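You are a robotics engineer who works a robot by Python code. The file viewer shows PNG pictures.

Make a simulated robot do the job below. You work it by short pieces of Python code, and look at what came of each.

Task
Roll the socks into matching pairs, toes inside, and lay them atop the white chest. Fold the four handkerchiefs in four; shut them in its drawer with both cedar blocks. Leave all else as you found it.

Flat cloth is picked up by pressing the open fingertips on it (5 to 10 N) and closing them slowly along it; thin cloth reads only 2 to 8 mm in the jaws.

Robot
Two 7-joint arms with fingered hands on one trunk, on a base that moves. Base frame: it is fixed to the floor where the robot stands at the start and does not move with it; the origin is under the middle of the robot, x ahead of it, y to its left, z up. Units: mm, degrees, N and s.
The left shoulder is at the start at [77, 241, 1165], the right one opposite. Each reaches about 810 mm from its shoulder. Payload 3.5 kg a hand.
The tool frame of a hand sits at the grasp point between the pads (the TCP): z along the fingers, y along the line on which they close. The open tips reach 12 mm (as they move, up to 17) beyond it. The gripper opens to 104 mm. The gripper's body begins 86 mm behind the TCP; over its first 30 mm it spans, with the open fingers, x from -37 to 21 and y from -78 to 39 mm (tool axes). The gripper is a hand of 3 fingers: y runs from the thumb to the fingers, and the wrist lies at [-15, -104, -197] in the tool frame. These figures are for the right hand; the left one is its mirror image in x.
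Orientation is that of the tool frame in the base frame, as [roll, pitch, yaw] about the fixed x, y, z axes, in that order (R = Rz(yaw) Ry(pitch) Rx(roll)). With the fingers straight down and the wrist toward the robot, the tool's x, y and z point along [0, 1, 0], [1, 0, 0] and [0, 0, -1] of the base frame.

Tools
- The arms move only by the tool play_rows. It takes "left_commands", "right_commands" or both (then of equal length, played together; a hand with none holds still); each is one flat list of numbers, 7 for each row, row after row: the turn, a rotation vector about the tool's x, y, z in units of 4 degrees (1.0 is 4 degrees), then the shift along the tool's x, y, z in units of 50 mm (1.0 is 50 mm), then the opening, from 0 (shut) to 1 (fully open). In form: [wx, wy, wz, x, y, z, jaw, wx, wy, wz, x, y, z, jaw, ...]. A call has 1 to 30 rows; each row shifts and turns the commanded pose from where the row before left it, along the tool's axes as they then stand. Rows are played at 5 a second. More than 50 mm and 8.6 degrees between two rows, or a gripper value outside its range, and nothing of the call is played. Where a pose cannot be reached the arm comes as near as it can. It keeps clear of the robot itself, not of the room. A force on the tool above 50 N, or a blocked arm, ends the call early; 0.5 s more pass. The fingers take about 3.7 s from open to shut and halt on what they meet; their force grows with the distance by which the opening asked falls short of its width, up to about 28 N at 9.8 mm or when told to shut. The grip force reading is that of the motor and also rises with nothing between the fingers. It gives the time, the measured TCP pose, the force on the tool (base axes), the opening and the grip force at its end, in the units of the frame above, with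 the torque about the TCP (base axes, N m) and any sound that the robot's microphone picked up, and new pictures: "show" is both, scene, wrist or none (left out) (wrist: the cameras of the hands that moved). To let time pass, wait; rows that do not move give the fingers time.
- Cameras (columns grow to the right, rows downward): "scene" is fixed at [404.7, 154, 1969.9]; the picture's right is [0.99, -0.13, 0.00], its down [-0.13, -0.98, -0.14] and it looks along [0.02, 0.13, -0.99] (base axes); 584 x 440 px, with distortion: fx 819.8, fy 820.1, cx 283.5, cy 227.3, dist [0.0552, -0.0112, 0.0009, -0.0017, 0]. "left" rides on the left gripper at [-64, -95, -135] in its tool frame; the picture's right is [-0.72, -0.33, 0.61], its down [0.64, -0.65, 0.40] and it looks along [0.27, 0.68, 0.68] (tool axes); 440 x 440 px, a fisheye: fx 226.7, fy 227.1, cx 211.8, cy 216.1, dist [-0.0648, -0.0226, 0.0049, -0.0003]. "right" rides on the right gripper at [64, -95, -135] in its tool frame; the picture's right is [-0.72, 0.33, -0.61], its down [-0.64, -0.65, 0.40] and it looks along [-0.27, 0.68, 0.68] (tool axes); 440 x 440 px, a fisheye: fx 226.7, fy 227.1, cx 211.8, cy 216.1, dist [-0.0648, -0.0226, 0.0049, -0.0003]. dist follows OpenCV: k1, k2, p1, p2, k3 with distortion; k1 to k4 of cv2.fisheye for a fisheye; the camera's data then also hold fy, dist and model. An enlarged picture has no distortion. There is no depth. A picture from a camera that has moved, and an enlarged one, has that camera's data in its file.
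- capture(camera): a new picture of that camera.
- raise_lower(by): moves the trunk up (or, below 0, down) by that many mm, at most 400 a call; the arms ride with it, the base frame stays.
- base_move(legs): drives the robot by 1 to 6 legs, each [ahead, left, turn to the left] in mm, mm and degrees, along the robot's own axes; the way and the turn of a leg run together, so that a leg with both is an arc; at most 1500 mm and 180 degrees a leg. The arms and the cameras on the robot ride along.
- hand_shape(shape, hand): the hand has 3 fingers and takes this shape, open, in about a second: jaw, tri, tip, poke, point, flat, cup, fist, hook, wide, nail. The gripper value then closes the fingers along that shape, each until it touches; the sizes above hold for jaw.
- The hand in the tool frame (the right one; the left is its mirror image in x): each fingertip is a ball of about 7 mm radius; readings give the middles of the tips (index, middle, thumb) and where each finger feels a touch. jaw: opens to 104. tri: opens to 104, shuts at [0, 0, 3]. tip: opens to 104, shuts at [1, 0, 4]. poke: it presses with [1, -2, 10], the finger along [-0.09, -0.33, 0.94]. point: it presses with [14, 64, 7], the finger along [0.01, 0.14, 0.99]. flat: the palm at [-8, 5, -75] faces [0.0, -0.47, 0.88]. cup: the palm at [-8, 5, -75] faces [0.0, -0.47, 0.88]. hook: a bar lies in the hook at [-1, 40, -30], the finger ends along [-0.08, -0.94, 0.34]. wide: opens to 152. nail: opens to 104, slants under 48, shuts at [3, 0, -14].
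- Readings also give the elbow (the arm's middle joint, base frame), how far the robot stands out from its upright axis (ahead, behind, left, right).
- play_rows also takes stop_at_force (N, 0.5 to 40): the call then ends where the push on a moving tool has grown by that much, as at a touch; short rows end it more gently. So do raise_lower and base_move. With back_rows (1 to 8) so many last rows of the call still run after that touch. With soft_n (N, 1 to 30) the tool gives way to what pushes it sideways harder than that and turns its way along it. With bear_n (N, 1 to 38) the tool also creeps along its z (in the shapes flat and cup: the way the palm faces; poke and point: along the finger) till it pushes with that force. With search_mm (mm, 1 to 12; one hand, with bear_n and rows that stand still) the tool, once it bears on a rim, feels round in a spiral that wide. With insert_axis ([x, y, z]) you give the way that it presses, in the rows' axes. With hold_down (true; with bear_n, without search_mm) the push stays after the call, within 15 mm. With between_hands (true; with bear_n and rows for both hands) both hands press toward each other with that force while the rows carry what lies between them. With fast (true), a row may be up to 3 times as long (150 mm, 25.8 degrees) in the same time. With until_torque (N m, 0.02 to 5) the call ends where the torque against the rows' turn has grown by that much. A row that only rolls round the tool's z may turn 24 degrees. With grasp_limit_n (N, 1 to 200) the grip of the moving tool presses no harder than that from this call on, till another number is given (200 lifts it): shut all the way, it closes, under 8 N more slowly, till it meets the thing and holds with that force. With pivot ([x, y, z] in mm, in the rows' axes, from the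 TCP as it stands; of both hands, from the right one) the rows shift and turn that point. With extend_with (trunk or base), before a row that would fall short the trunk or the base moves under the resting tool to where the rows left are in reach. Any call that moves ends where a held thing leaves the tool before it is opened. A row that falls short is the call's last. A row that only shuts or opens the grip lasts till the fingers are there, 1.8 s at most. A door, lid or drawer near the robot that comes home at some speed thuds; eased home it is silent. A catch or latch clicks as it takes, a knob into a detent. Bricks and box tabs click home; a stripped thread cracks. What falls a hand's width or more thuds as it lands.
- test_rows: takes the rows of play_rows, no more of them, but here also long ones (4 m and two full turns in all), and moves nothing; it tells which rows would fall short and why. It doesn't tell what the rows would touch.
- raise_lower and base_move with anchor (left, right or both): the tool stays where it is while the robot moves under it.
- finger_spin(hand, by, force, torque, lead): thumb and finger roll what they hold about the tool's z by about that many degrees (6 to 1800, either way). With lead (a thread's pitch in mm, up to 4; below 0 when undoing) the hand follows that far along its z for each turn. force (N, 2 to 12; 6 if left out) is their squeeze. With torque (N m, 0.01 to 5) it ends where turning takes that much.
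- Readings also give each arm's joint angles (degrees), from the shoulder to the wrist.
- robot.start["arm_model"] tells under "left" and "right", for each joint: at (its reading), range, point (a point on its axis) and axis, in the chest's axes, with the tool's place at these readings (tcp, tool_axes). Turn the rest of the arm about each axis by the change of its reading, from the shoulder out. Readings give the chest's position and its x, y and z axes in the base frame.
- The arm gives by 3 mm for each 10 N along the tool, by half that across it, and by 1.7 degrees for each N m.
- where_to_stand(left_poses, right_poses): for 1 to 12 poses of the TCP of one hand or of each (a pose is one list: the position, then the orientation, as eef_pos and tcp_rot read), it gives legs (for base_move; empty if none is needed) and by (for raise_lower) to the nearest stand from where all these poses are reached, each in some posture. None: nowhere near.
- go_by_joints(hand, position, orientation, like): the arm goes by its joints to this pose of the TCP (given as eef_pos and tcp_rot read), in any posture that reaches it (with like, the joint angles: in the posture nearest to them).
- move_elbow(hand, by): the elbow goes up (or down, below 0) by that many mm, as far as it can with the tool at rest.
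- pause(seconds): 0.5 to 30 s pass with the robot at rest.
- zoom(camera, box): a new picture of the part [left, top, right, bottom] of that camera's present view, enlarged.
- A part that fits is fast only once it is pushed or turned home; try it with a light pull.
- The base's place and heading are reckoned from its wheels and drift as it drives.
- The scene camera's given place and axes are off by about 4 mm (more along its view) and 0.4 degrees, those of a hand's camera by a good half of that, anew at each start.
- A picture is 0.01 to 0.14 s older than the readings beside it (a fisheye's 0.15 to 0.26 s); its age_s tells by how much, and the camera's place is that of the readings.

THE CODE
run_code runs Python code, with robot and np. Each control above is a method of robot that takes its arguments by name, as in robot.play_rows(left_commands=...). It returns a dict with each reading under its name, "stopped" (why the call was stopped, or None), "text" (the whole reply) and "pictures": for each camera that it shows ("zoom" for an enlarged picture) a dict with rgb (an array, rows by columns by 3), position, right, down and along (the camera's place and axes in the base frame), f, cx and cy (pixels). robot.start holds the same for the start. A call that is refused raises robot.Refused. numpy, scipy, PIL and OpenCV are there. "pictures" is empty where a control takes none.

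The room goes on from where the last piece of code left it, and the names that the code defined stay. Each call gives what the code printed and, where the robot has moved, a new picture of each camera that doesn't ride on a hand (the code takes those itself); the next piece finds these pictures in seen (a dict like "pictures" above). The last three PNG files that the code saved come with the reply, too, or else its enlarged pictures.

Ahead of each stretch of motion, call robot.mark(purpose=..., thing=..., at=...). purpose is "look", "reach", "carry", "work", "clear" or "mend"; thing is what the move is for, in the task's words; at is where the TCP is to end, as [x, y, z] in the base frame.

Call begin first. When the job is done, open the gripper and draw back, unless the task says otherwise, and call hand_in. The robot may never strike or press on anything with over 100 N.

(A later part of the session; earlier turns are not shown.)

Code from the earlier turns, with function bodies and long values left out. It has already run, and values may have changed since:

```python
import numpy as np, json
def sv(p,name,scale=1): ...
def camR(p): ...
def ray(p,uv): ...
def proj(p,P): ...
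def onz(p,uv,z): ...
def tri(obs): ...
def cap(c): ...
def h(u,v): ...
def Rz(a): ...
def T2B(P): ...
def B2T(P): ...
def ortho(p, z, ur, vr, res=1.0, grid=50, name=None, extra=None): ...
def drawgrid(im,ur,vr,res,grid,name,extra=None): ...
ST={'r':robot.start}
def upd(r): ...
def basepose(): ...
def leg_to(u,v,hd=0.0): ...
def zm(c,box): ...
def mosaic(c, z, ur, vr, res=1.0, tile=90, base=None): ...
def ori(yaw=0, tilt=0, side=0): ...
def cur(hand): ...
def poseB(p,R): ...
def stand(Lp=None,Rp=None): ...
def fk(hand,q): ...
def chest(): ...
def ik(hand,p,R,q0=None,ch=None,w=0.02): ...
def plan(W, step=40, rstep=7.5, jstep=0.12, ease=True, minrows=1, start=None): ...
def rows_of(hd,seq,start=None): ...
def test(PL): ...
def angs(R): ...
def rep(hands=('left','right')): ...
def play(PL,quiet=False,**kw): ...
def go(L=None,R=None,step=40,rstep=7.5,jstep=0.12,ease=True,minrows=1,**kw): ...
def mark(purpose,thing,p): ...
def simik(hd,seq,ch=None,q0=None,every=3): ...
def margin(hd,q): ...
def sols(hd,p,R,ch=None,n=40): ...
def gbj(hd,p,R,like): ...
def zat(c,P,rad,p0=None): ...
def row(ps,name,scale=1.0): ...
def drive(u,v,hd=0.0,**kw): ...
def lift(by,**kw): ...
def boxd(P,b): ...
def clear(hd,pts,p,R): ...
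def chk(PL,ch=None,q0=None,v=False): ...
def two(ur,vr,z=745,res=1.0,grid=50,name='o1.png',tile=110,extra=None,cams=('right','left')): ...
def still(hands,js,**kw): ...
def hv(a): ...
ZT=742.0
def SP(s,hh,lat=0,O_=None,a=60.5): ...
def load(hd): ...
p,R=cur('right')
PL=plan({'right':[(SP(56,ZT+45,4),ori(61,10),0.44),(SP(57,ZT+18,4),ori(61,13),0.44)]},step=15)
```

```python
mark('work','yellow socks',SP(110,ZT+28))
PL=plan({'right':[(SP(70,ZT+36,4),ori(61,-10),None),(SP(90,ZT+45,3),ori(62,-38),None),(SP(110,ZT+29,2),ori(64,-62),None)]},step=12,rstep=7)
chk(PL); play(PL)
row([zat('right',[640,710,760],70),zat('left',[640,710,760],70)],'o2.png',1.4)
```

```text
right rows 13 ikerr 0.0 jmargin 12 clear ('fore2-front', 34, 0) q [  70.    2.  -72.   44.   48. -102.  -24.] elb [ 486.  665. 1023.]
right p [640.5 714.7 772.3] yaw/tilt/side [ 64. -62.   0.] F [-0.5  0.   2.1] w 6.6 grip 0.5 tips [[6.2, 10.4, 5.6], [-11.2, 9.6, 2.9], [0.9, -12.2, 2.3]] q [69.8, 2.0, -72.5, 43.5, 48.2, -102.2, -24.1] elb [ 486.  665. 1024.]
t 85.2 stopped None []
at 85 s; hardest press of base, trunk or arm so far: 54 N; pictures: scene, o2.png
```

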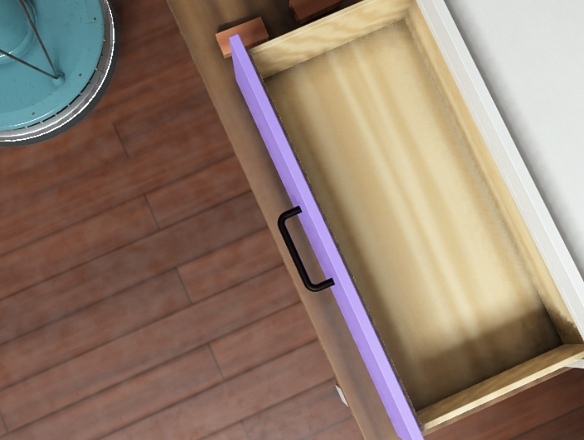

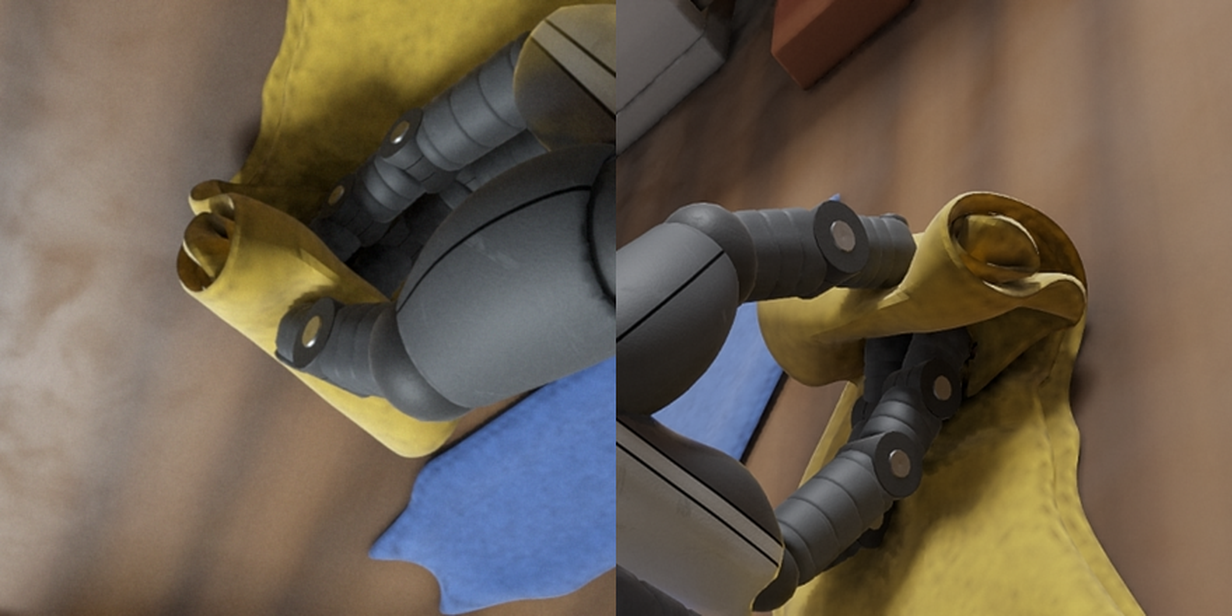

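```python
def tipat(P,R,jaw,which='f'):
    y=7.5+52*jaw
    return np.array(P)-R@(np.array([0,y,4]) if which=='f' else np.array([0,-y,3]))
mark('clear','yellow socks',SP(150,ZT+80))
R1_,R2_=ori(64,-54),ori(66,-46)
PL=plan({'right':[(tipat(SP(119,761,2),R1_,0.17),R1_,0.17),(tipat(SP(152,761,2),R2_,0.25),R2_,0.25),(SP(150,ZT+75,4),ori(72,-20),0.35)]},step=12,rstep=7,jstep=0.05)
chk(PL); play(PL)
two((560,780),(630,850),z=760,res=0.4,grid=20,extra=[SP(s,0) for s in (60,80,100,120,140,160)])
row([zat('right',[640,710,760],70),zat('left',[640,710,760],70)],'o2.png',1.4)
```

```text
right rows 10 ikerr 0.0 jmargin 13 clear ('hand-table', 56, 0) q [ 61.  25. -54.  85.  61. -86. -27.] elb [ 450.  540. 1001.]
right p [657.4 751.  815.6] yaw/tilt/side [ 71.9 -20.2  -0.4] F [0.4 1.1 0.2] w 32.9 grip 0.1 tips [[5.6, 25.4, 3.9], [-10.4, 25.1, 3.9], [-0.4, -25.6, 3.1]] q [60.9, 25.9, -54.9, 85.2, 61.4, -85.3, -26.3] elb [ 450.  538. 1003.]
t 87.6 stopped None []
at 88 s; hardest press of base, trunk or arm so far: 54 N; pictures: scene, o1.png, o2.png
```

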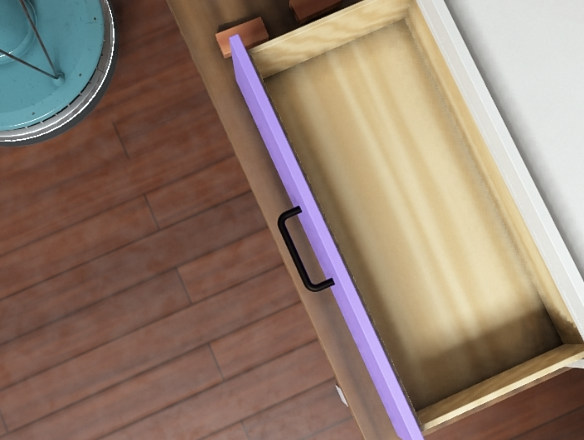

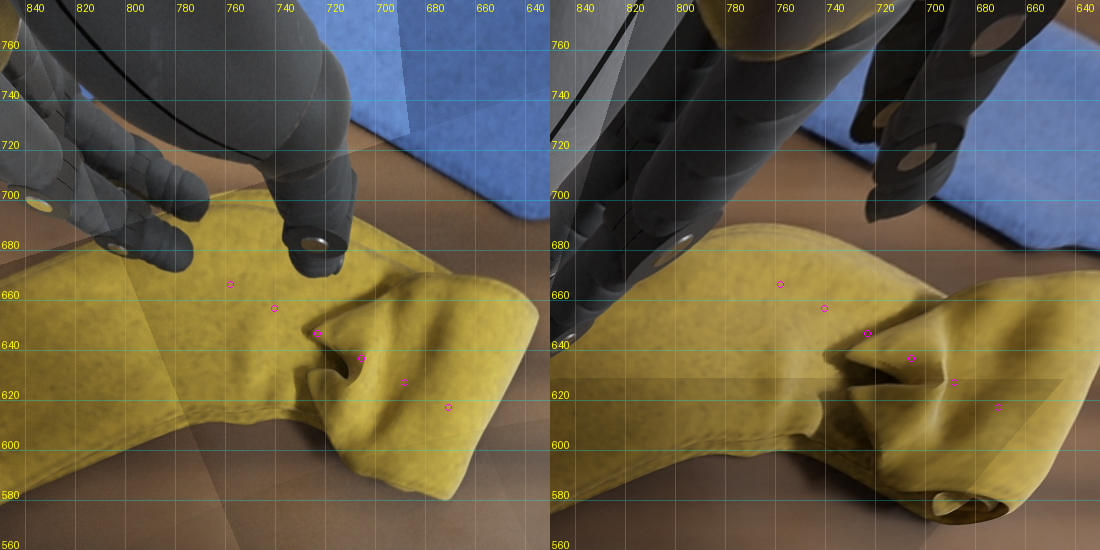

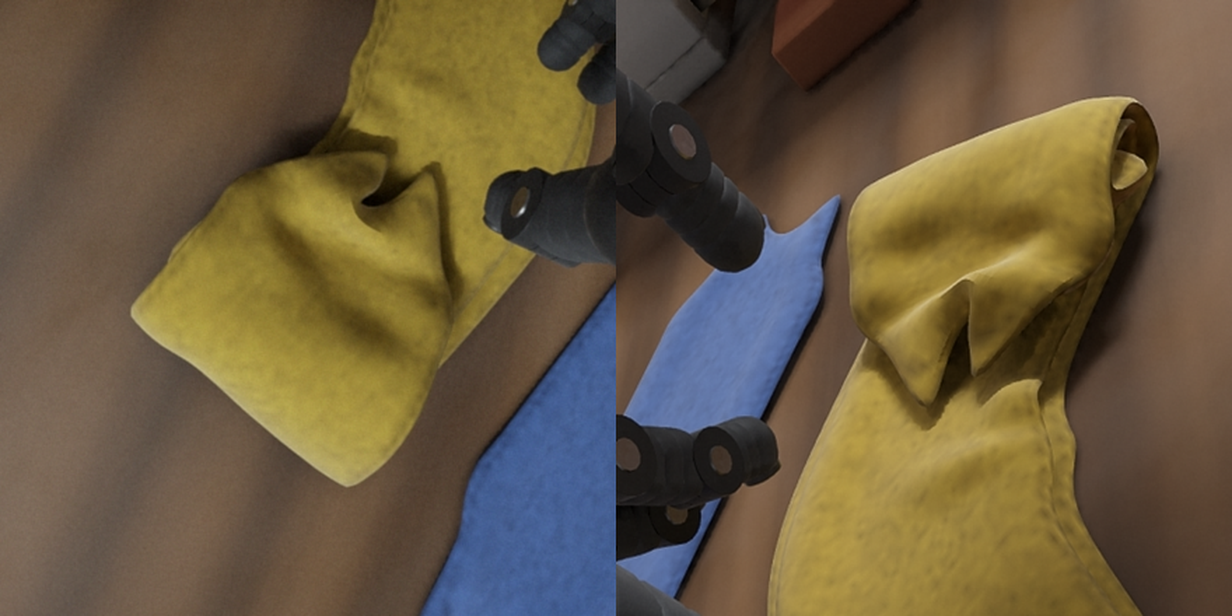

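```python
def span2jaw(sp): return float(np.clip((sp/2-7.5)/52,0,1))
def TF(T,F,yaw):
    # pose from thumb-tip and finger-tip centres (both in the vertical plane of heading yaw)
    d=np.array(F)-np.array(T); sp=np.linalg.norm(d); tilt=np.degrees(np.arcsin(d[2]/sp))+np.degrees(1.0/sp); R=ori(yaw,tilt)
    return ((np.array(T)+np.array(F))/2-R[:,2]*3.5,R,span2jaw(sp))
mark('mend','yellow socks',SP(63,ZT+15))
PL=plan({'right':[(SP(80,ZT+62,2),ori(64,0),0.48),TF(SP(30,775,1),SP(95,782,1),63),TF(SP(30,751,1),SP(95,758,1),63)]},step=20)
chk(PL); play(PL); load('right')
mark('work','yellow socks',SP(83,ZT+15))
PL=plan({'right':[TF(SP(50,752,1),SP(95,757.5,1),63),TF(SP(70,754.5,1),SP(95,757.5,1),63)]},step=8,jstep=0.06,ease=False)
play(PL); load('right')
row([zat('right',[630,690,760],70),zat('left',[630,690,760],70)],'o2.png',1.4)
```

```text
right rows 8 ikerr 0.0 jmargin 32 clear ('fore2-front', 33, 7) q [ 31.  48. -37.  96.  80. -52. -45.] elb [320. 437. 972.]
right p [617.3 673.  757.7] yaw/tilt/side [63.   7.2  0.4] F [0.4 0.6 0.8] w 47.2 grip 0.0 tips [[5.9, 32.1, 4.1], [-12.0, 32.2, 4.0], [-0.2, -33.1, 3.1]] q [30.8, 47.5, -36.6, 96.1, 80.3, -52.7, -45.0] elb [320. 437. 971.]
t 89.7 stopped None []
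right F tool [-0.1  0.8 -0.7] T tool [ 0.12  0.01 -0.02] y of load None x None
right p [626.9 690.1 759.7] yaw/tilt/side [63.   8.8 -0.1] F [-0.3 -0.   0.9] w 12.6 grip 14.0 tips [[6.0, 9.1, 2.5], [-10.7, 11.2, 3.0], [-0.1, -12.6, 2.1]] q [31.9, 45.0, -37.2, 95.2, 79.0, -52.0, -44.5] elb [327. 447. 965.]
t 91.5 stopped None []
right F tool [ 0.3 -0.  -0.9] T tool [ 0.02 -0.05  0.01] y of load None x None
at 92 s; hardest press of base, trunk or arm so far: 54 N; pictures: scene, o2.png
```

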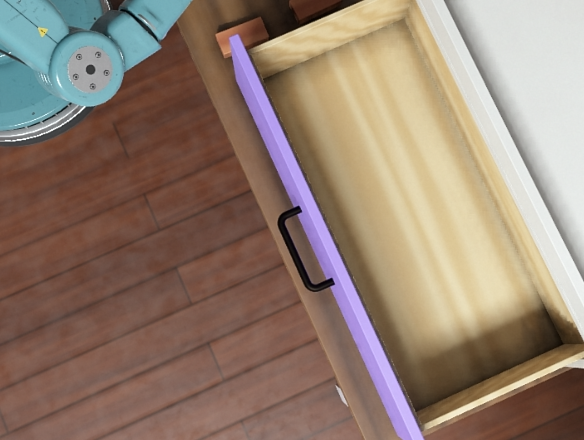

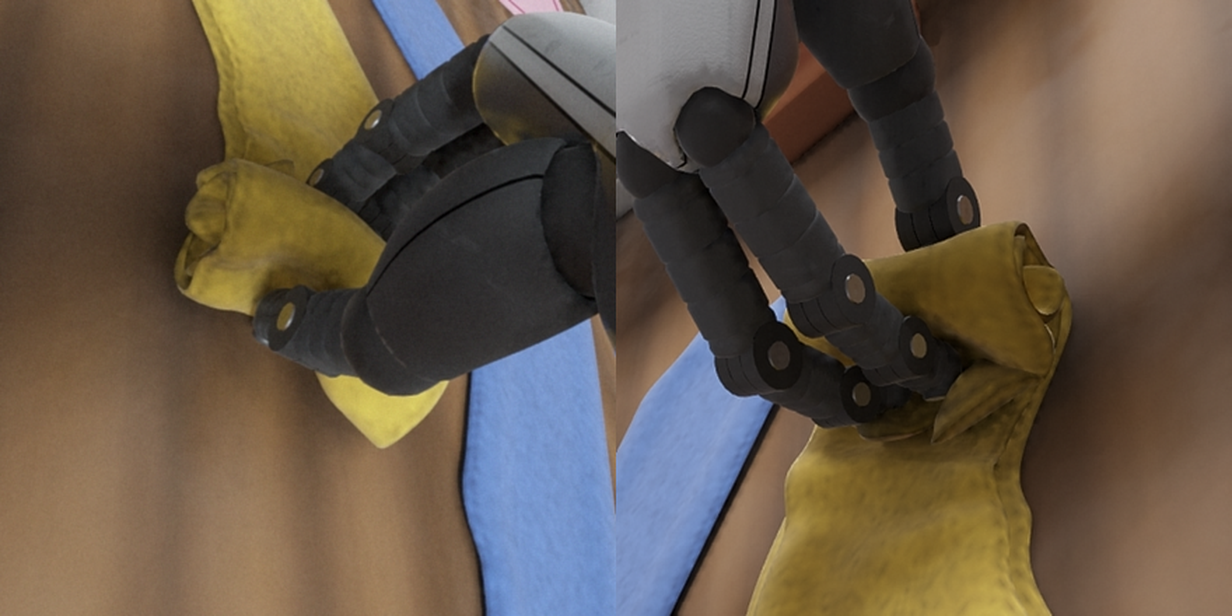

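```python
mark('work','yellow socks',SP(147,ZT+32))
PL=plan({'right':[TF(SP(76,768,1),SP(97,758,1),63),TF(SP(84,770,1),SP(122,766,1),63),TF(SP(102,769,1),SP(150,770,1),64),TF(SP(124,767,1),SP(172,772,1),66)]},step=9,jstep=0.05,rstep=7)
chk(PL); play(PL); load('right')
row([zat('right',[640,715,760],70),zat('left',[640,715,760],70)],'o2.png',1.4)
```

```text
right rows 15 ikerr 0.0 jmargin 33 clear ('fore2-front', 43, 0) q [ 41.  35. -41.  89.  73. -58. -41.] elb [374. 492. 956.]
right p [659.1 747.9 773.2] yaw/tilt/side [66.   7.1  0.2] F [-0.4 -0.5  1. ] w 31.8 grip 0.0 tips [[6.3, 24.2, 4.2], [-10.4, 23.5, 4.5], [0.5, -25.0, 4.7]] q [41.5, 34.8, -41.5, 89.0, 72.9, -58.0, -40.4] elb [375. 492. 957.]
t 95.2 stopped None []
right F tool [ 0.1 -0.5 -1.1] T tool [ 0.03 -0.01 -0.  ] y of load -26.5 x -13.1
at 95 s; hardest press of base, trunk or arm so far: 54 N; pictures: scene, o2.png
```

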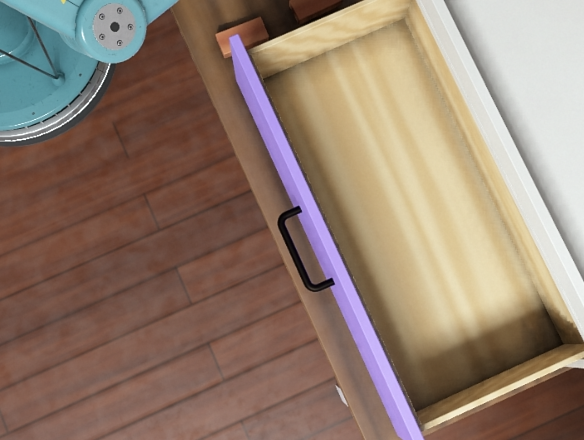

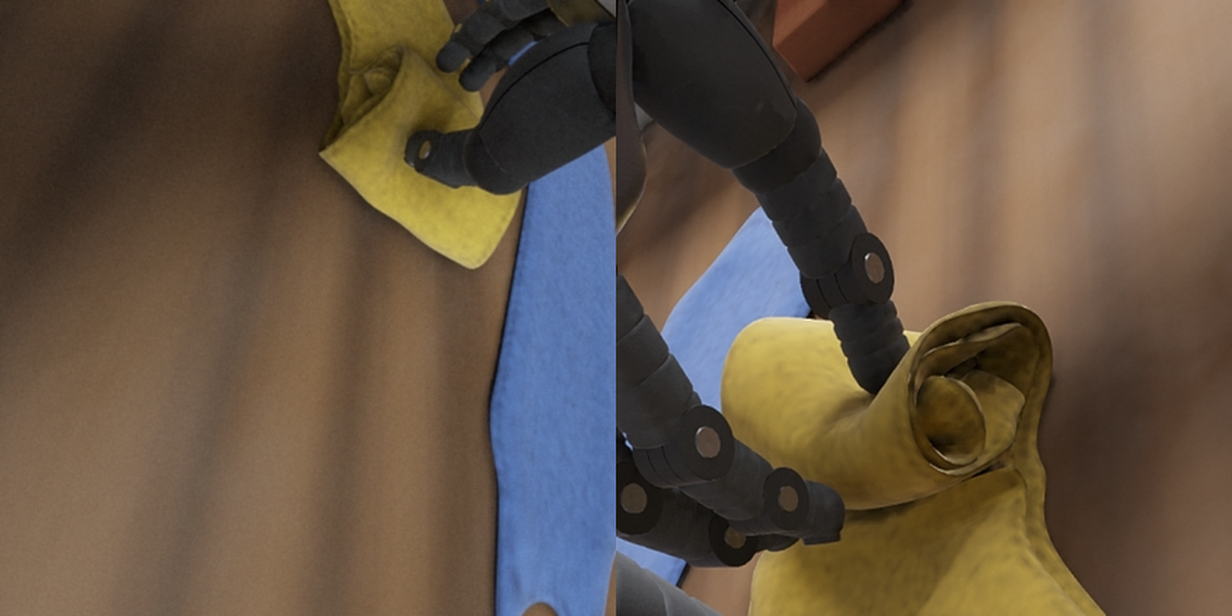

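```python
PL=plan({'right':[TF(SP(138,762,1),SP(186,769,1),68),TF(SP(141,759,1),SP(189,767,1),68)]},step=7,jstep=0.05,rstep=7)
play(PL); load('right')
mark('reach','yellow socks',SP(125,ZT+65))
go(R=[(SP(160,ZT+50,1),ori(68,5),0.4),(SP(128,ZT+66,2),ori(70,5),0.55)],step=20)
two((560,780),(640,860),z=760,res=0.4,grid=20,extra=[SP(s,0) for s in (60,80,100,120,140,160)])
row([zat('right',[650,730,760],70),zat('left',[650,730,760],70)],'o2.png',1.4)
```

```text
right p [667.6 761.2 767. ] yaw/tilt/side [68.1 10.8 -0.3] F [-0.8 -1.2  3.8] w 35.0 grip 0.1 tips [[6.3, 24.2, 4.2], [-10.4, 23.5, 4.5], [0.3, -24.3, 3.2]] q [41.3, 32.3, -40.9, 84.7, 76.7, -55.9, -47.8] elb [378. 503. 951.]
t 96.3 stopped None []
right F tool [ 0.2 -0.7 -4. ] T tool [ 0.11 -0.03  0.  ] y of load -26.8 x -8.1
right p [648.3 731.3 806.9] yaw/tilt/side [69.9  5.2  0.2] F [0.1 0.1 0.5] w 55.3 grip 0.0 tips [[5.5, 34.9, 3.3], [-12.3, 34.4, 4.3], [-0.9, -36.2, 3.6]] q [44.6, 39.1, -41.9, 93.6, 76.8, -63.5, -40.1] elb [379. 473. 976.]
t 97.4 stopped None []
at 97 s; hardest press of base, trunk or arm so far: 54 N; pictures: scene, o1.png, o2.png
```

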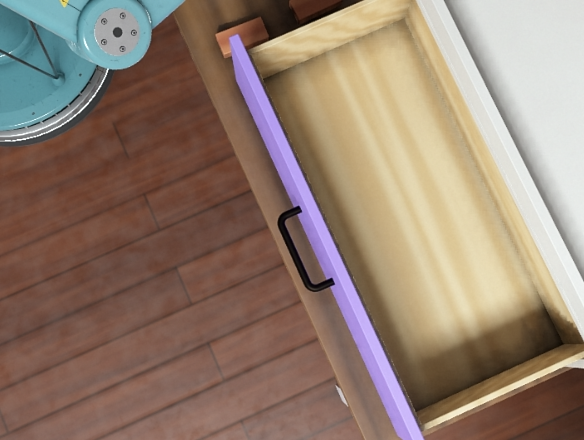

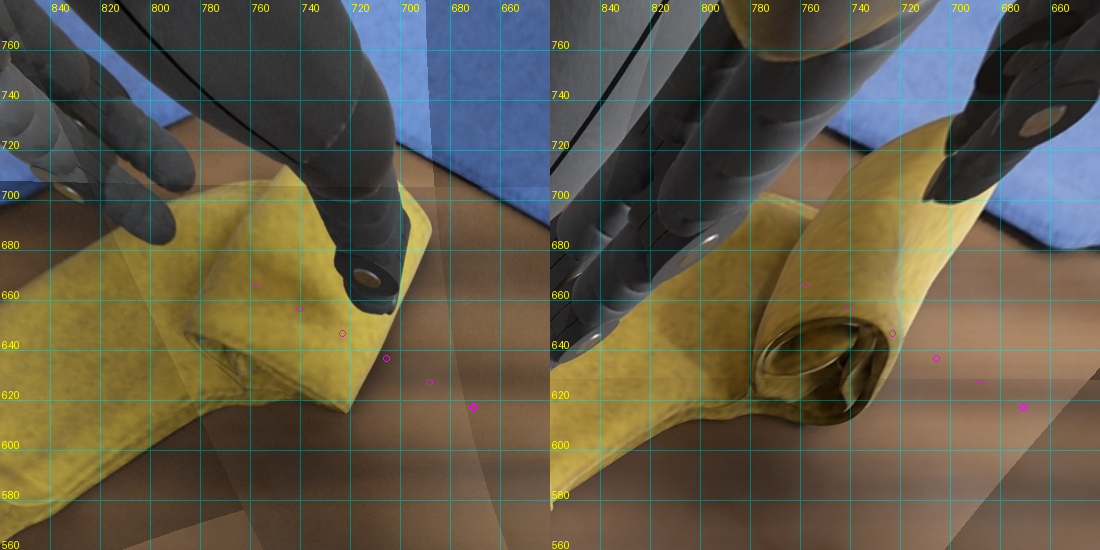

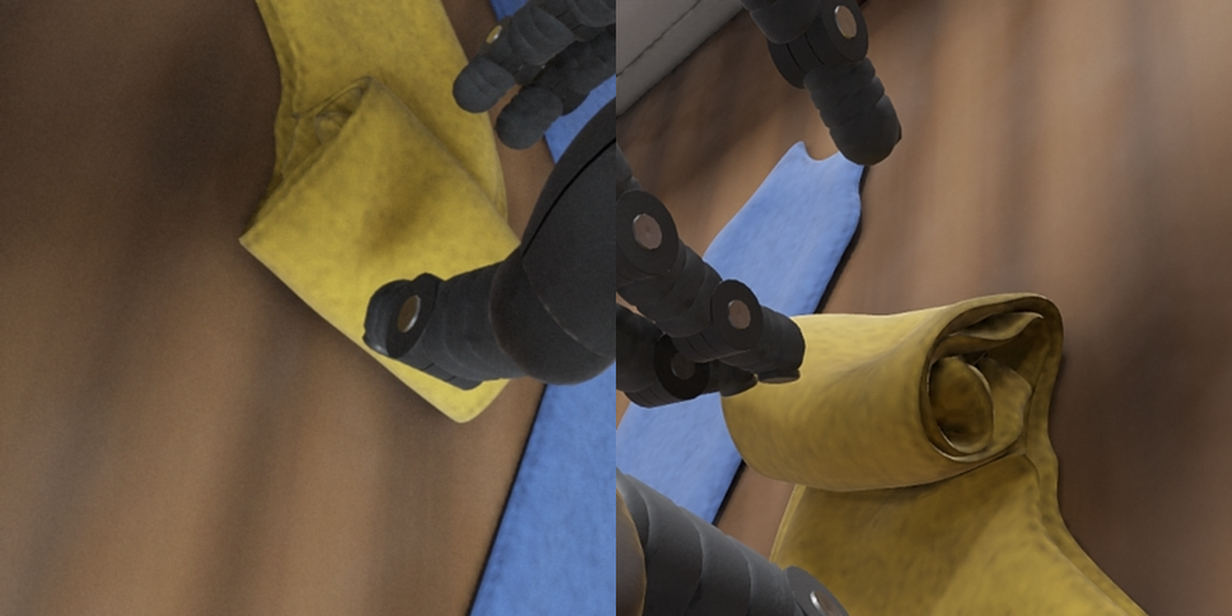

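```python
def XY(u,v,z): return np.array([u,v,z],float)
def stroke(c0,y0,c1,y1,half=30,hgt=35,zt=None,sq=32,lat=0,press=17):
    # one pin-and-push stroke; c0/c1 roll centre before/after (u,v), y0/y1 rolling heading before/after
    zt=ZT if zt is None else zt
    c0=XY(*c0,0); c1=XY(*c1,0); ym=y0+0.35*(y1-y0); yn=y0+0.65*(y1-y0)
    Z=lambda z:np.array([0,0,zt+z]); l0=lat*hv(y0+90); l1=lat*hv(y1+90)
    T0=c0-(half+12)*hv(y0)+l0; F0=c0+(half+7)*hv(y0)+l0
    pre=[TF(T0+Z(hgt+12),F0+Z(hgt+16),y0)]
    down=[TF(T0+Z(9),F0+Z(14),y0)]
    F1=c0+(half+7)*hv(y0+0.5*(ym-y0))+l0; T1=F1-sq*hv(ym)
    sqz=[TF(T1+Z(13),F1+Z(14),ym)]
    T2=F1-0.85*sq*hv(ym); Te=c1+8*hv(y1)+l1
    a=T2+0.2*(Te-T2); b=T2+0.55*(Te-T2)
    over=[TF(T2+Z(hgt*0.8),F1+2*hv(ym)+Z(15),ym),TF(a+Z(hgt*0.9),a+45*hv(yn)+Z(24),yn),TF(b+Z(hgt*0.85),b+56*hv(yn)+Z(29),0.5*(yn+y1)),TF(Te+Z(press+3),Te+56*hv(y1)+Z(press+11),y1)]
    return pre,down,sqz,over
pre,down,sqz,over=stroke((660,735),67,(660,800),105,lat=6)
q=chk(plan({'right':pre+down+sqz+over},step=10))
st={'right':over[-1]}
for c0,c1 in (((660,800),(632,860)),((632,860),(604,920)),((604,920),(578,980))):
    s_=stroke(c0,113,c1,115); PL=plan({'right':sum(s_,[])},step=10,start=st); q=chk(PL,q0=q); st={'right':s_[-1][-1]}
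```

```text
right rows 24 ikerr 0.0 jmargin 35 clear ('fore-front', 54, 7) q [ 55.  16. -48.  62.  87. -78. -80.] elb [445. 583. 974.]
right rows 27 ikerr 0.0 jmargin 28 clear ('hand-table', 65, 10) q [ 57.   8. -52.  59.  85. -81. -83.] elb [453. 627. 974.]
right rows 27 ikerr 0.0 jmargin 26 clear ('hand-table', 65, 10) q [ 55.   3. -54.  62.  81. -77. -76.] elb [446. 657. 965.]
right rows 27 ikerr 0.0 jmargin 18 clear ('hand-table', 65, 10) q [ 54.  -5. -56.  60.  77. -74. -71.] elb [440. 696. 963.]
at 97 s; hardest press of base, trunk or arm so far: 54 N; pictures: none, as the robot has not moved
```

```python
two((540,680),(860,1000),z=752,res=0.25,grid=20)
row([zat('right',[600,915,755],60),zat('left',[600,915,755],60)],'o2.png',1.4)
```

```text
at 97 s; hardest press of base, trunk or arm so far: 54 N; pictures: o1.png, o2.png
```

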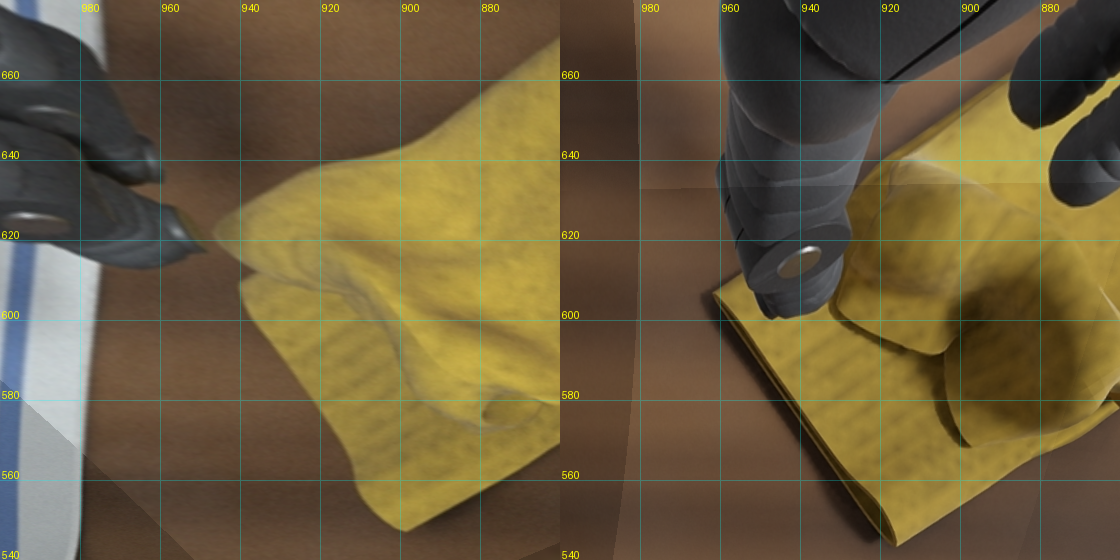

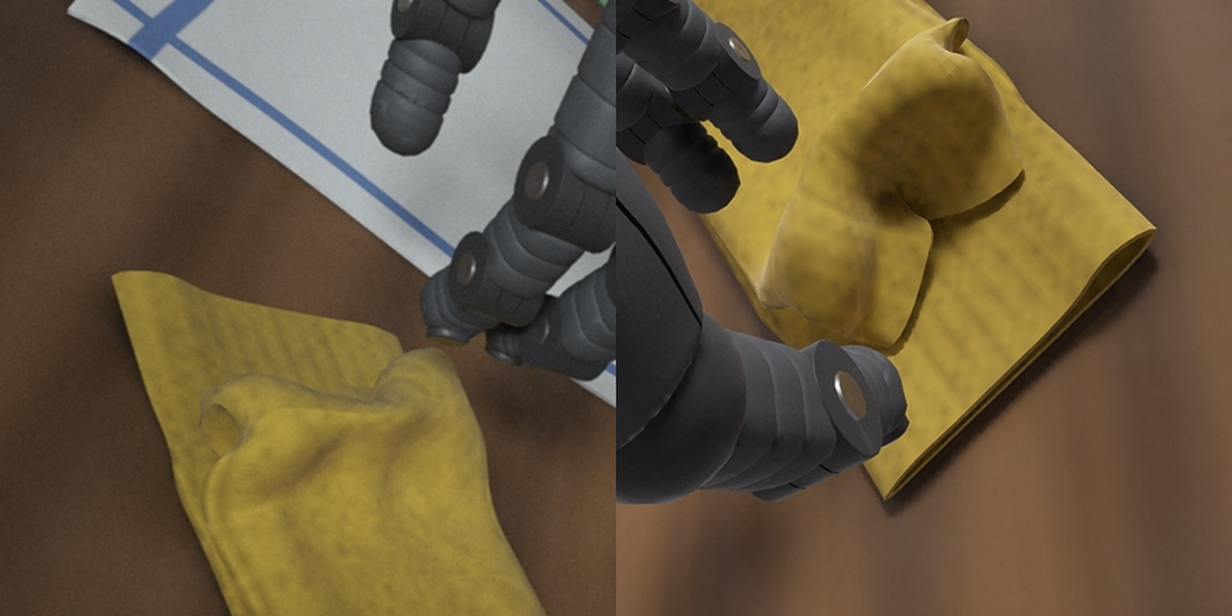

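```python
t0=XY(600,902,0); dd=hv(118)
def LT(T,yaw=-62,sp=59,dz=13): return TF(T,T+np.sqrt(sp**2-dz**2)*hv(yaw)+[0,0,dz],yaw)
mark('work','yellow socks',t0+10*dd+[0,0,765])
PL=plan({'left':[LT(t0+[0,0,780]),LT(t0+[0,0,753.5]),LT(t0+18*dd+[0,0,753.5]),LT(t0+38*dd+[0,0,753.5]),LT(t0+55*dd+[0,0,785])]},step=11)
chk(PL); play(PL)
pre,down,sqz,over=stroke((660,735),67,(655,798),105,lat=6)
mark('reach','yellow socks',down[0][0])
PL=plan({'left':[(XY(570,985,815),ori(-66,8),None),(XY(570,1010,825),ori(-70,8),None)],'right':pre+down},step=15)
chk(PL); play(PL); load('right')
mark('work','yellow socks',over[-1][0])
go(R=sqz,step=9,jstep=0.06,ease=False); load('right')
row([zat('right',[660,760,760],80),zat('left',[640,820,760],120)],'o2.png',1.4)
```

```text
left rows 16 ikerr 0.0 jmargin 34 clear ('hand-table', 65, 7) q [ 29.  27. -40. 110.  49. -57. -19.] elb [ 329. 1250.  911.]
left p [587.7 926.3 795. ] yaw/tilt/side [-62.2  13.4  -0.1] F [-0.2 -0.2 -0.6] w 42.3 grip 0.1 tips [[-6.0, 29.0, 4.8], [10.4, 28.3, 3.3], [0.2, -30.3, 3.6]] q [29.0, 27.4, -40.5, 110.0, 49.3, -56.8, -18.3] elb [ 331. 1251.  912.]
t 101.1 stopped None []
left rows 8 ikerr 0.0 jmargin 28 clear ('hand-table', 100, 0) q [ 31.  41. -35. 115.  67. -65. -28.] elb [ 328. 1314.  952.]
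right rows 8 ikerr 0.0 jmargin 50 clear ('fore-front', 55, 6) q [ 42.  36. -44.  88.  73. -58. -42.] elb [374. 488. 960.]
left p [ 570.1 1009.9  824.8] yaw/tilt/side [-69.8   8.1  -0.1] F [ 0.1 -0.  -0.2] w 42.3 grip 0.1 tips [[-6.0, 29.0, 4.8], [10.4, 28.3, 3.3], [0.2, -30.3, 3.6]] q [31.6, 41.2, -35.8, 115.2, 67.7, -64.0, -27.5] elb [ 329. 1314.  953.]
right p [654.  734.6 757.8] yaw/tilt/side [66.9  4.5  0. ] F [-0.1  0.5  2.5] w 64.8 grip 0.1 tips [[5.1, 38.8, 4.3], [-11.4, 39.1, 4.0], [0.8, -40.2, 2.7]] q [41.8, 35.8, -43.4, 87.4, 73.2, -58.1, -42.1] elb [374. 488. 960.]
t 103.1 stopped None []
right F tool [ 0.3  0.7 -2.5] T tool [ 0.06 -0.05 -0.01] y of load -22.2 x -18.8
right p [662.1 757.7 758.6] yaw/tilt/side [80.6  3.4  0. ] F [-0.3 -0.5  2. ] w 18.9 grip 12.1 tips [[4.3, 14.7, 3.3], [-11.2, 17.1, 2.7], [1.5, -8.3, -0.4]] q [48.6, 29.5, -46.3, 77.0, 79.4, -66.0, -57.4] elb [407. 518. 967.]
t 105.2 stopped None []
right F tool [ 0.2 -0.5 -2. ] T tool [0.06 0.01 0.01] y of load -29.3 x 3.1
at 105 s; hardest press of base, trunk or arm so far: 54 N; pictures: scene, o2.png
```

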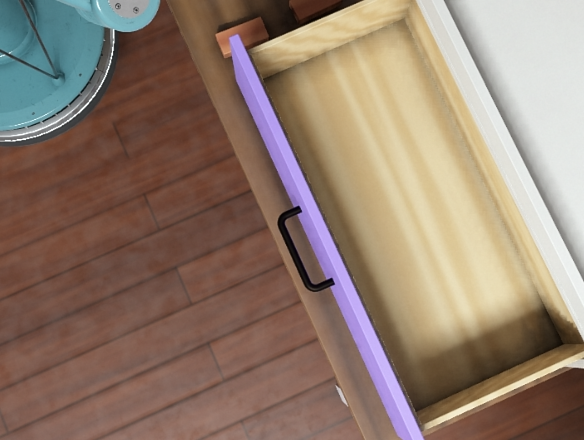

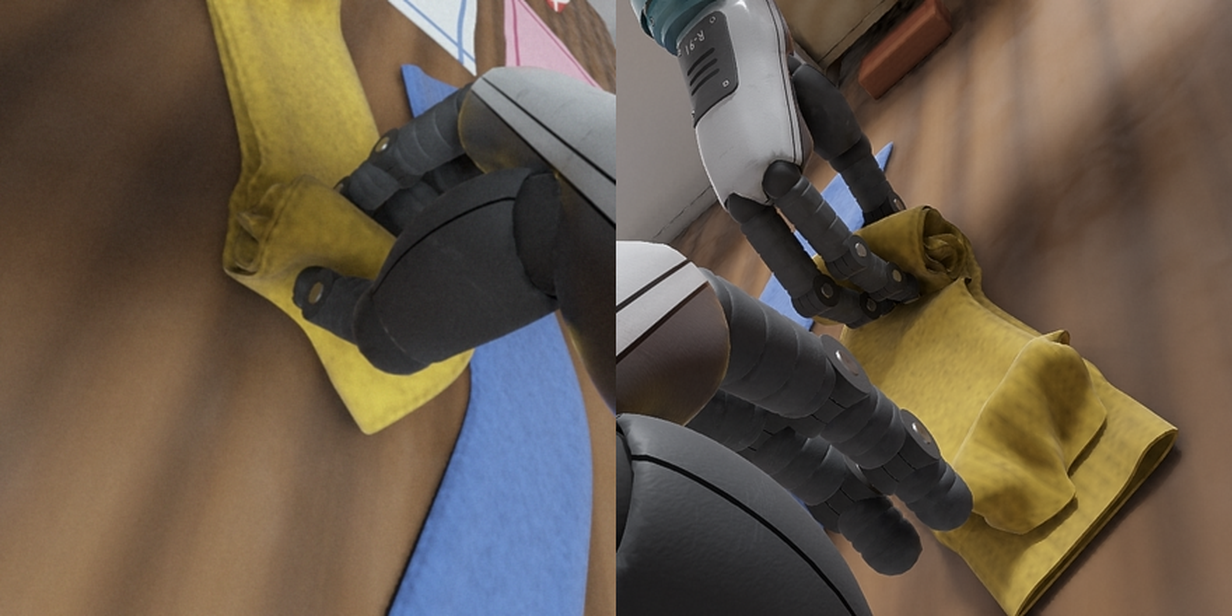

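```python
PL=plan({'right':over},step=10,jstep=0.05,rstep=7); chk(PL); play(PL); load('right')
two((540,760),(700,920),z=760,res=0.4,grid=20)
row([zat('right',[655,800,760],80),zat('left',[650,810,760],80)],'o2.png',1.4)
```

```text
right rows 14 ikerr 0.0 jmargin 35 clear ('hand-table', 70, 0) q [ 55.  17. -48.  64.  87. -78. -79.] elb [441. 578. 971.]
right p [639.7 830.5 769.8] yaw/tilt/side [104.8   9.1   0.1] F [ 0.1 -0.7  1.3] w 40.9 grip 0.0 tips [[6.3, 26.9, 4.2], [-11.0, 26.5, 4.0], [0.3, -29.1, 3.2]] q [54.5, 17.7, -48.6, 64.6, 87.4, -78.0, -78.8] elb [441. 577. 971.]
t 109.7 stopped None []
right F tool [ 0.1 -0.5 -1.4] T tool [ 0.04 -0.03  0.02] y of load -27.1 x -19.4
at 110 s; hardest press of base, trunk or arm so far: 54 N; pictures: scene, o1.png, o2.png
```

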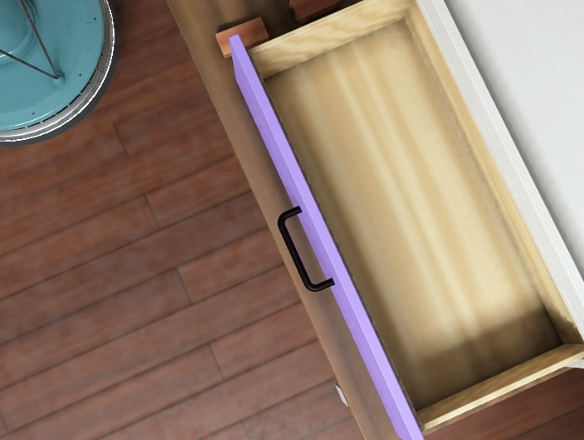

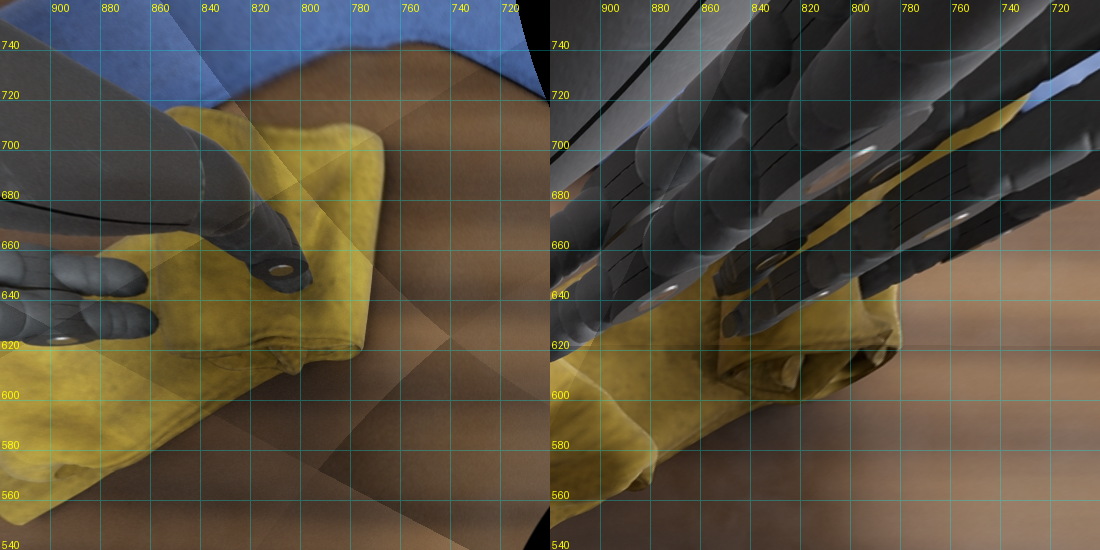

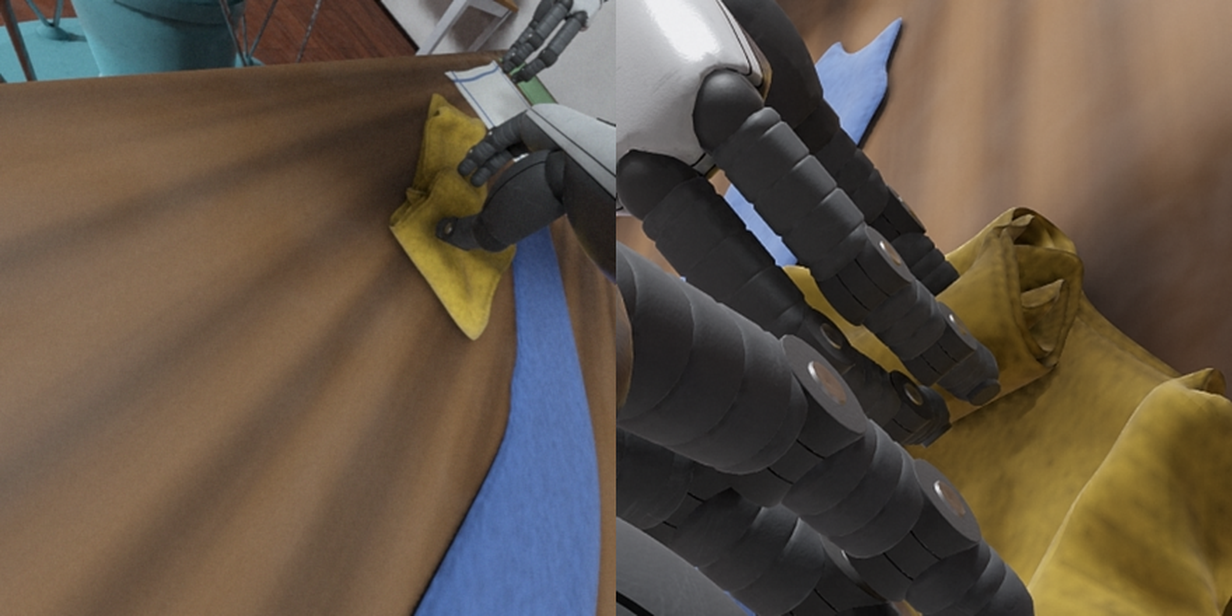

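```python
pre,down,sqz,over=stroke((683,808),103,(640,872),122,half=35,hgt=38,sq=34)
mark('reach','yellow socks',pre[0][0])
p,R=cur('right')
PL=plan({'right':[(p+[3,0,25],None,None)]+pre,'left':[(XY(565,1025,830),None,None),(XY(555,1060,840),ori(-75,8),None)]},step=18); chk(PL); play(PL)
two((520,760),(720,960),z=760,res=0.4,grid=20)
row([zat('right',[650,830,760],90),zat('left',[650,820,760],90)],'o2.png',1.4)
```

```text
right rows 5 ikerr 0.0 jmargin 34 clear ('hand-table', 90, 0) q [ 63.  16. -50.  57.  85. -81. -78.] elb [ 468.  586. 1004.]
left rows 5 ikerr 0.0 jmargin 27 clear ('hand-table', 133, 0) q [ 29.  50. -30. 116.  81. -65. -38.] elb [ 310. 1350.  979.]
right p [683.3 805.1 797.3] yaw/tilt/side [103.2   3.   -0.2] F [0.2 0.1 0.8] w 71.0 grip 0.0 tips [[5.9, 43.1, 3.7], [-11.1, 44.7, 4.1], [0.1, -44.9, 2.4]] q [62.5, 16.0, -49.1, 57.1, 84.6, -81.7, -78.2] elb [ 467.  586. 1003.]
left p [ 555.4 1060.3  840.5] yaw/tilt/side [-75.    8.2   0.1] F [ 0.3 -0.3 -0.2] w 42.3 grip 0.0 tips [[-6.0, 29.0, 4.8], [10.4, 28.3, 3.3], [0.2, -30.3, 3.6]] q [29.1, 50.1, -30.5, 116.4, 80.8, -64.7, -38.3] elb [ 309. 1351.  981.]
t 111.2 stopped None []
at 111 s; hardest press of base, trunk or arm so far: 54 N; pictures: scene, o1.png, o2.png
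```

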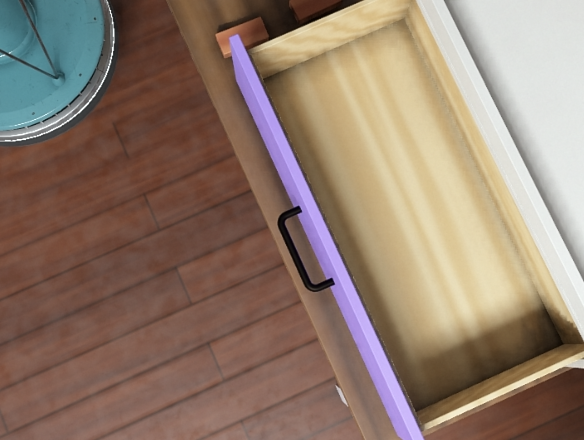

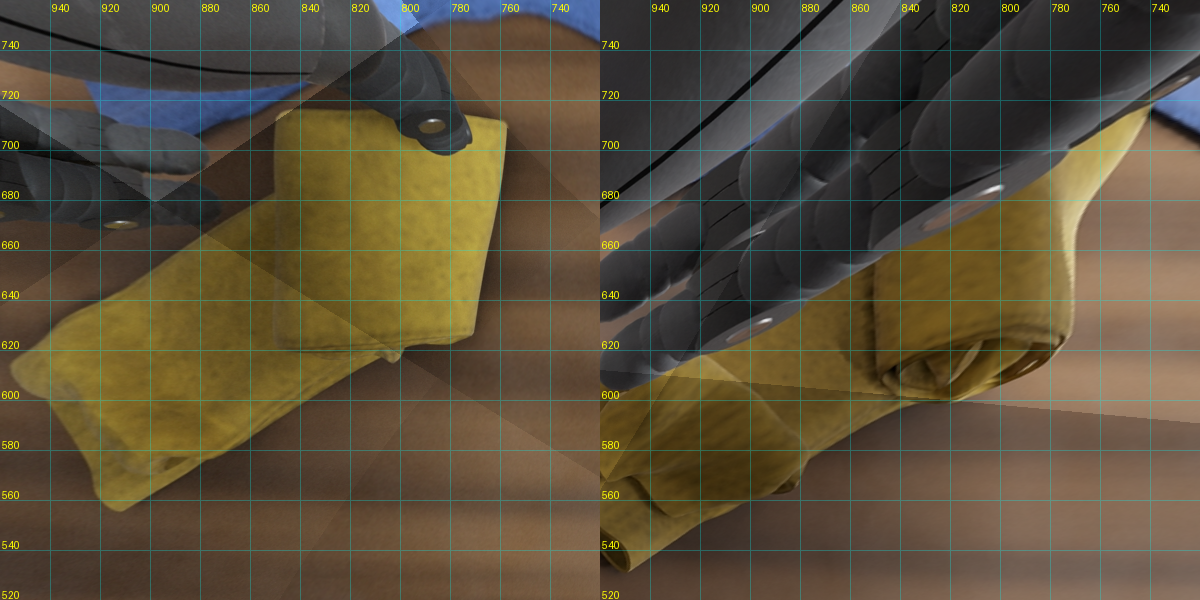

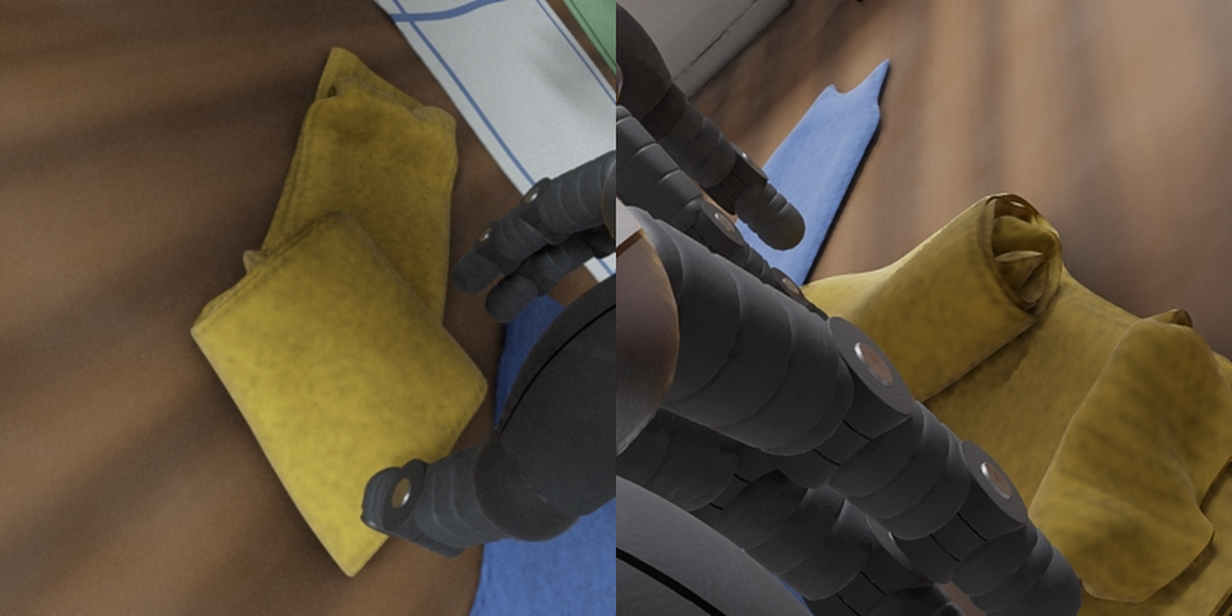

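```python
F0=XY(664,861,0); T0=XY(692,752,0); Z=lambda z:np.array([0,0,ZT+z])
def TF2(T,F):
    d=np.array(F)-np.array(T); return TF(T,F,np.degrees(np.arctan2(d[1],d[0])))
mark('work','yellow socks',XY(625,915,770))
PL=plan({'right':[TF2(T0+Z(40),F0+Z(45)),TF2(T0+Z(9),F0+Z(14))]},step=15,jstep=0.06); chk(PL); play(PL); load('right')
PL=plan({'right':[TF2(F0-70*hv(110)+Z(11),F0+Z(13)),TF2(F0-36*hv(118)+Z(14),F0+Z(13))]},step=9,jstep=0.07,ease=False); play(PL); load('right')
row([zat('right',[660,840,770],90),zat('left',[650,840,770],90)],'o2.png',1.4)
```

```text
right rows 7 ikerr 0.0 jmargin 33 clear ('hand-table', 66, 6) q [ 61.  13. -50.  50.  84. -79. -85.] elb [464. 600. 993.]
right p [677.7 806.6 757. ] yaw/tilt/side [104.4   3.3   0.1] F [0.1 0.4 0.6] w 95.5 grip 0.1 tips [[6.4, 55.3, 3.6], [-11.0, 56.0, 3.6], [0.2, -56.9, 1.9]] q [60.5, 13.4, -49.5, 50.0, 84.0, -79.4, -85.0] elb [463. 600. 993.]
t 112.9 stopped None []
right F tool [-0.2  0.4 -0.6] T tool [ 0.1   0.04 -0.05] y of load None x None
right p [673.7 844.8 758.9] yaw/tilt/side [118.   -0.1  -0.1] F [0.1 0.4 0.9] w 24.8 grip 19.0 tips [[6.1, 17.0, 4.2], [-10.9, 18.0, 2.8], [0.3, -18.5, 3.3]] q [66.8, 2.8, -53.6, 36.5, 81.7, -84.2, -96.3] elb [ 483.  656. 1017.]
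t 115.6 stopped None []
right F tool [-0.3  0.3 -0.9] T tool [ 0.07  0.03 -0.04] y of load None x None
at 116 s; hardest press of base, trunk or arm so far: 54 N; pictures: scene, o2.png
```

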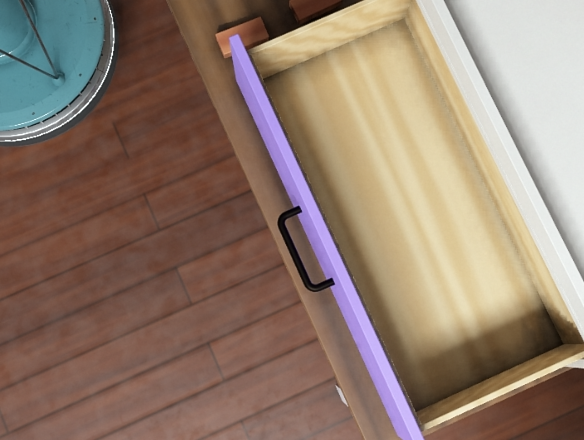

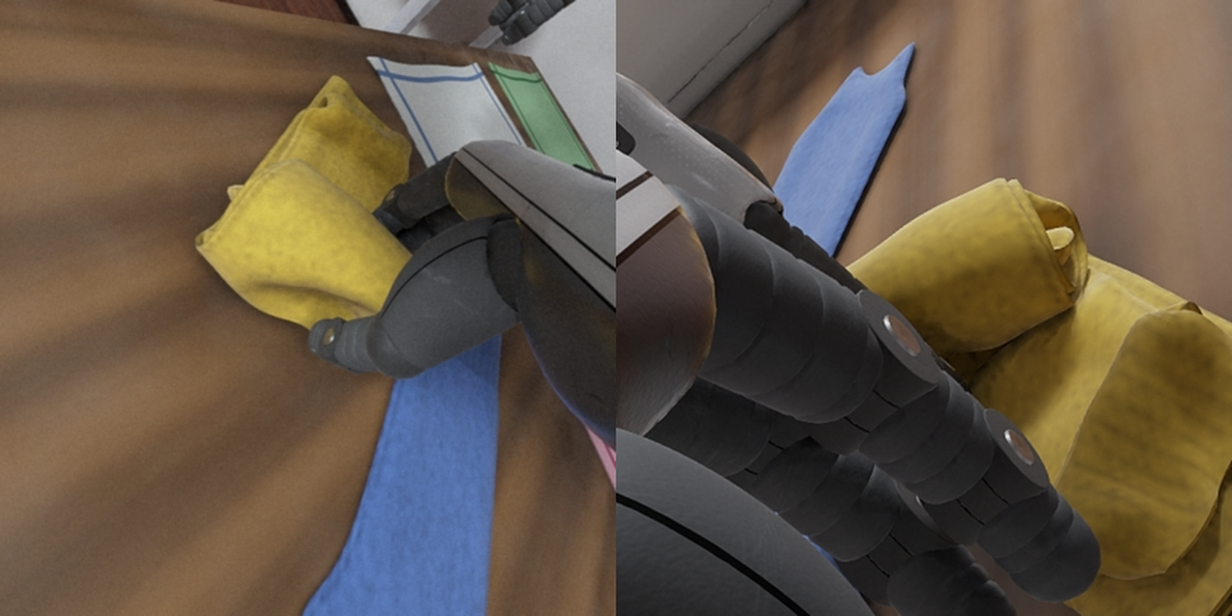

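```python
d=hv(122); Tb=XY(678,833,0)
over=[TF2(Tb+Z(30),F0+2*d+Z(15)),TF2(Tb+14*d+Z(36),Tb+60*d+Z(26)),TF2(Tb+42*d+Z(35),Tb+98*d+Z(34)),TF2(Tb+70*d+Z(28),Tb+126*d+Z(36))]
PL=plan({'right':over},step=10,jstep=0.05,rstep=7); chk(PL); play(PL); load('right')
two((520,740),(760,980),z=760,res=0.4,grid=20)
row([zat('right',[630,880,765],90),zat('left',[620,880,765],90)],'o2.png',1.4)
```

```text
right rows 14 ikerr 0.0 jmargin 23 clear ('hand-table', 72, 0) q [ 63.  -0. -52.  44.  85. -86. -92.] elb [471. 672. 999.]
right p [625.8 916.  777.6] yaw/tilt/side [122.    9.2  -0.1] F [ 0.1 -0.   0.5] w 38.8 grip 0.0 tips [[5.4, 28.6, 4.0], [-11.9, 28.0, 4.3], [-0.2, -29.3, 2.7]] q [63.1, 0.6, -53.7, 45.1, 87.4, -84.8, -91.7] elb [ 473.  669. 1000.]
t 119.3 stopped None []
right F tool [-0.1  0.  -0.5] T tool [ 0.04 -0.02  0.01] y of load None x None
at 119 s; hardest press of base, trunk or arm so far: 54 N; pictures: scene, o1.png, o2.png
```

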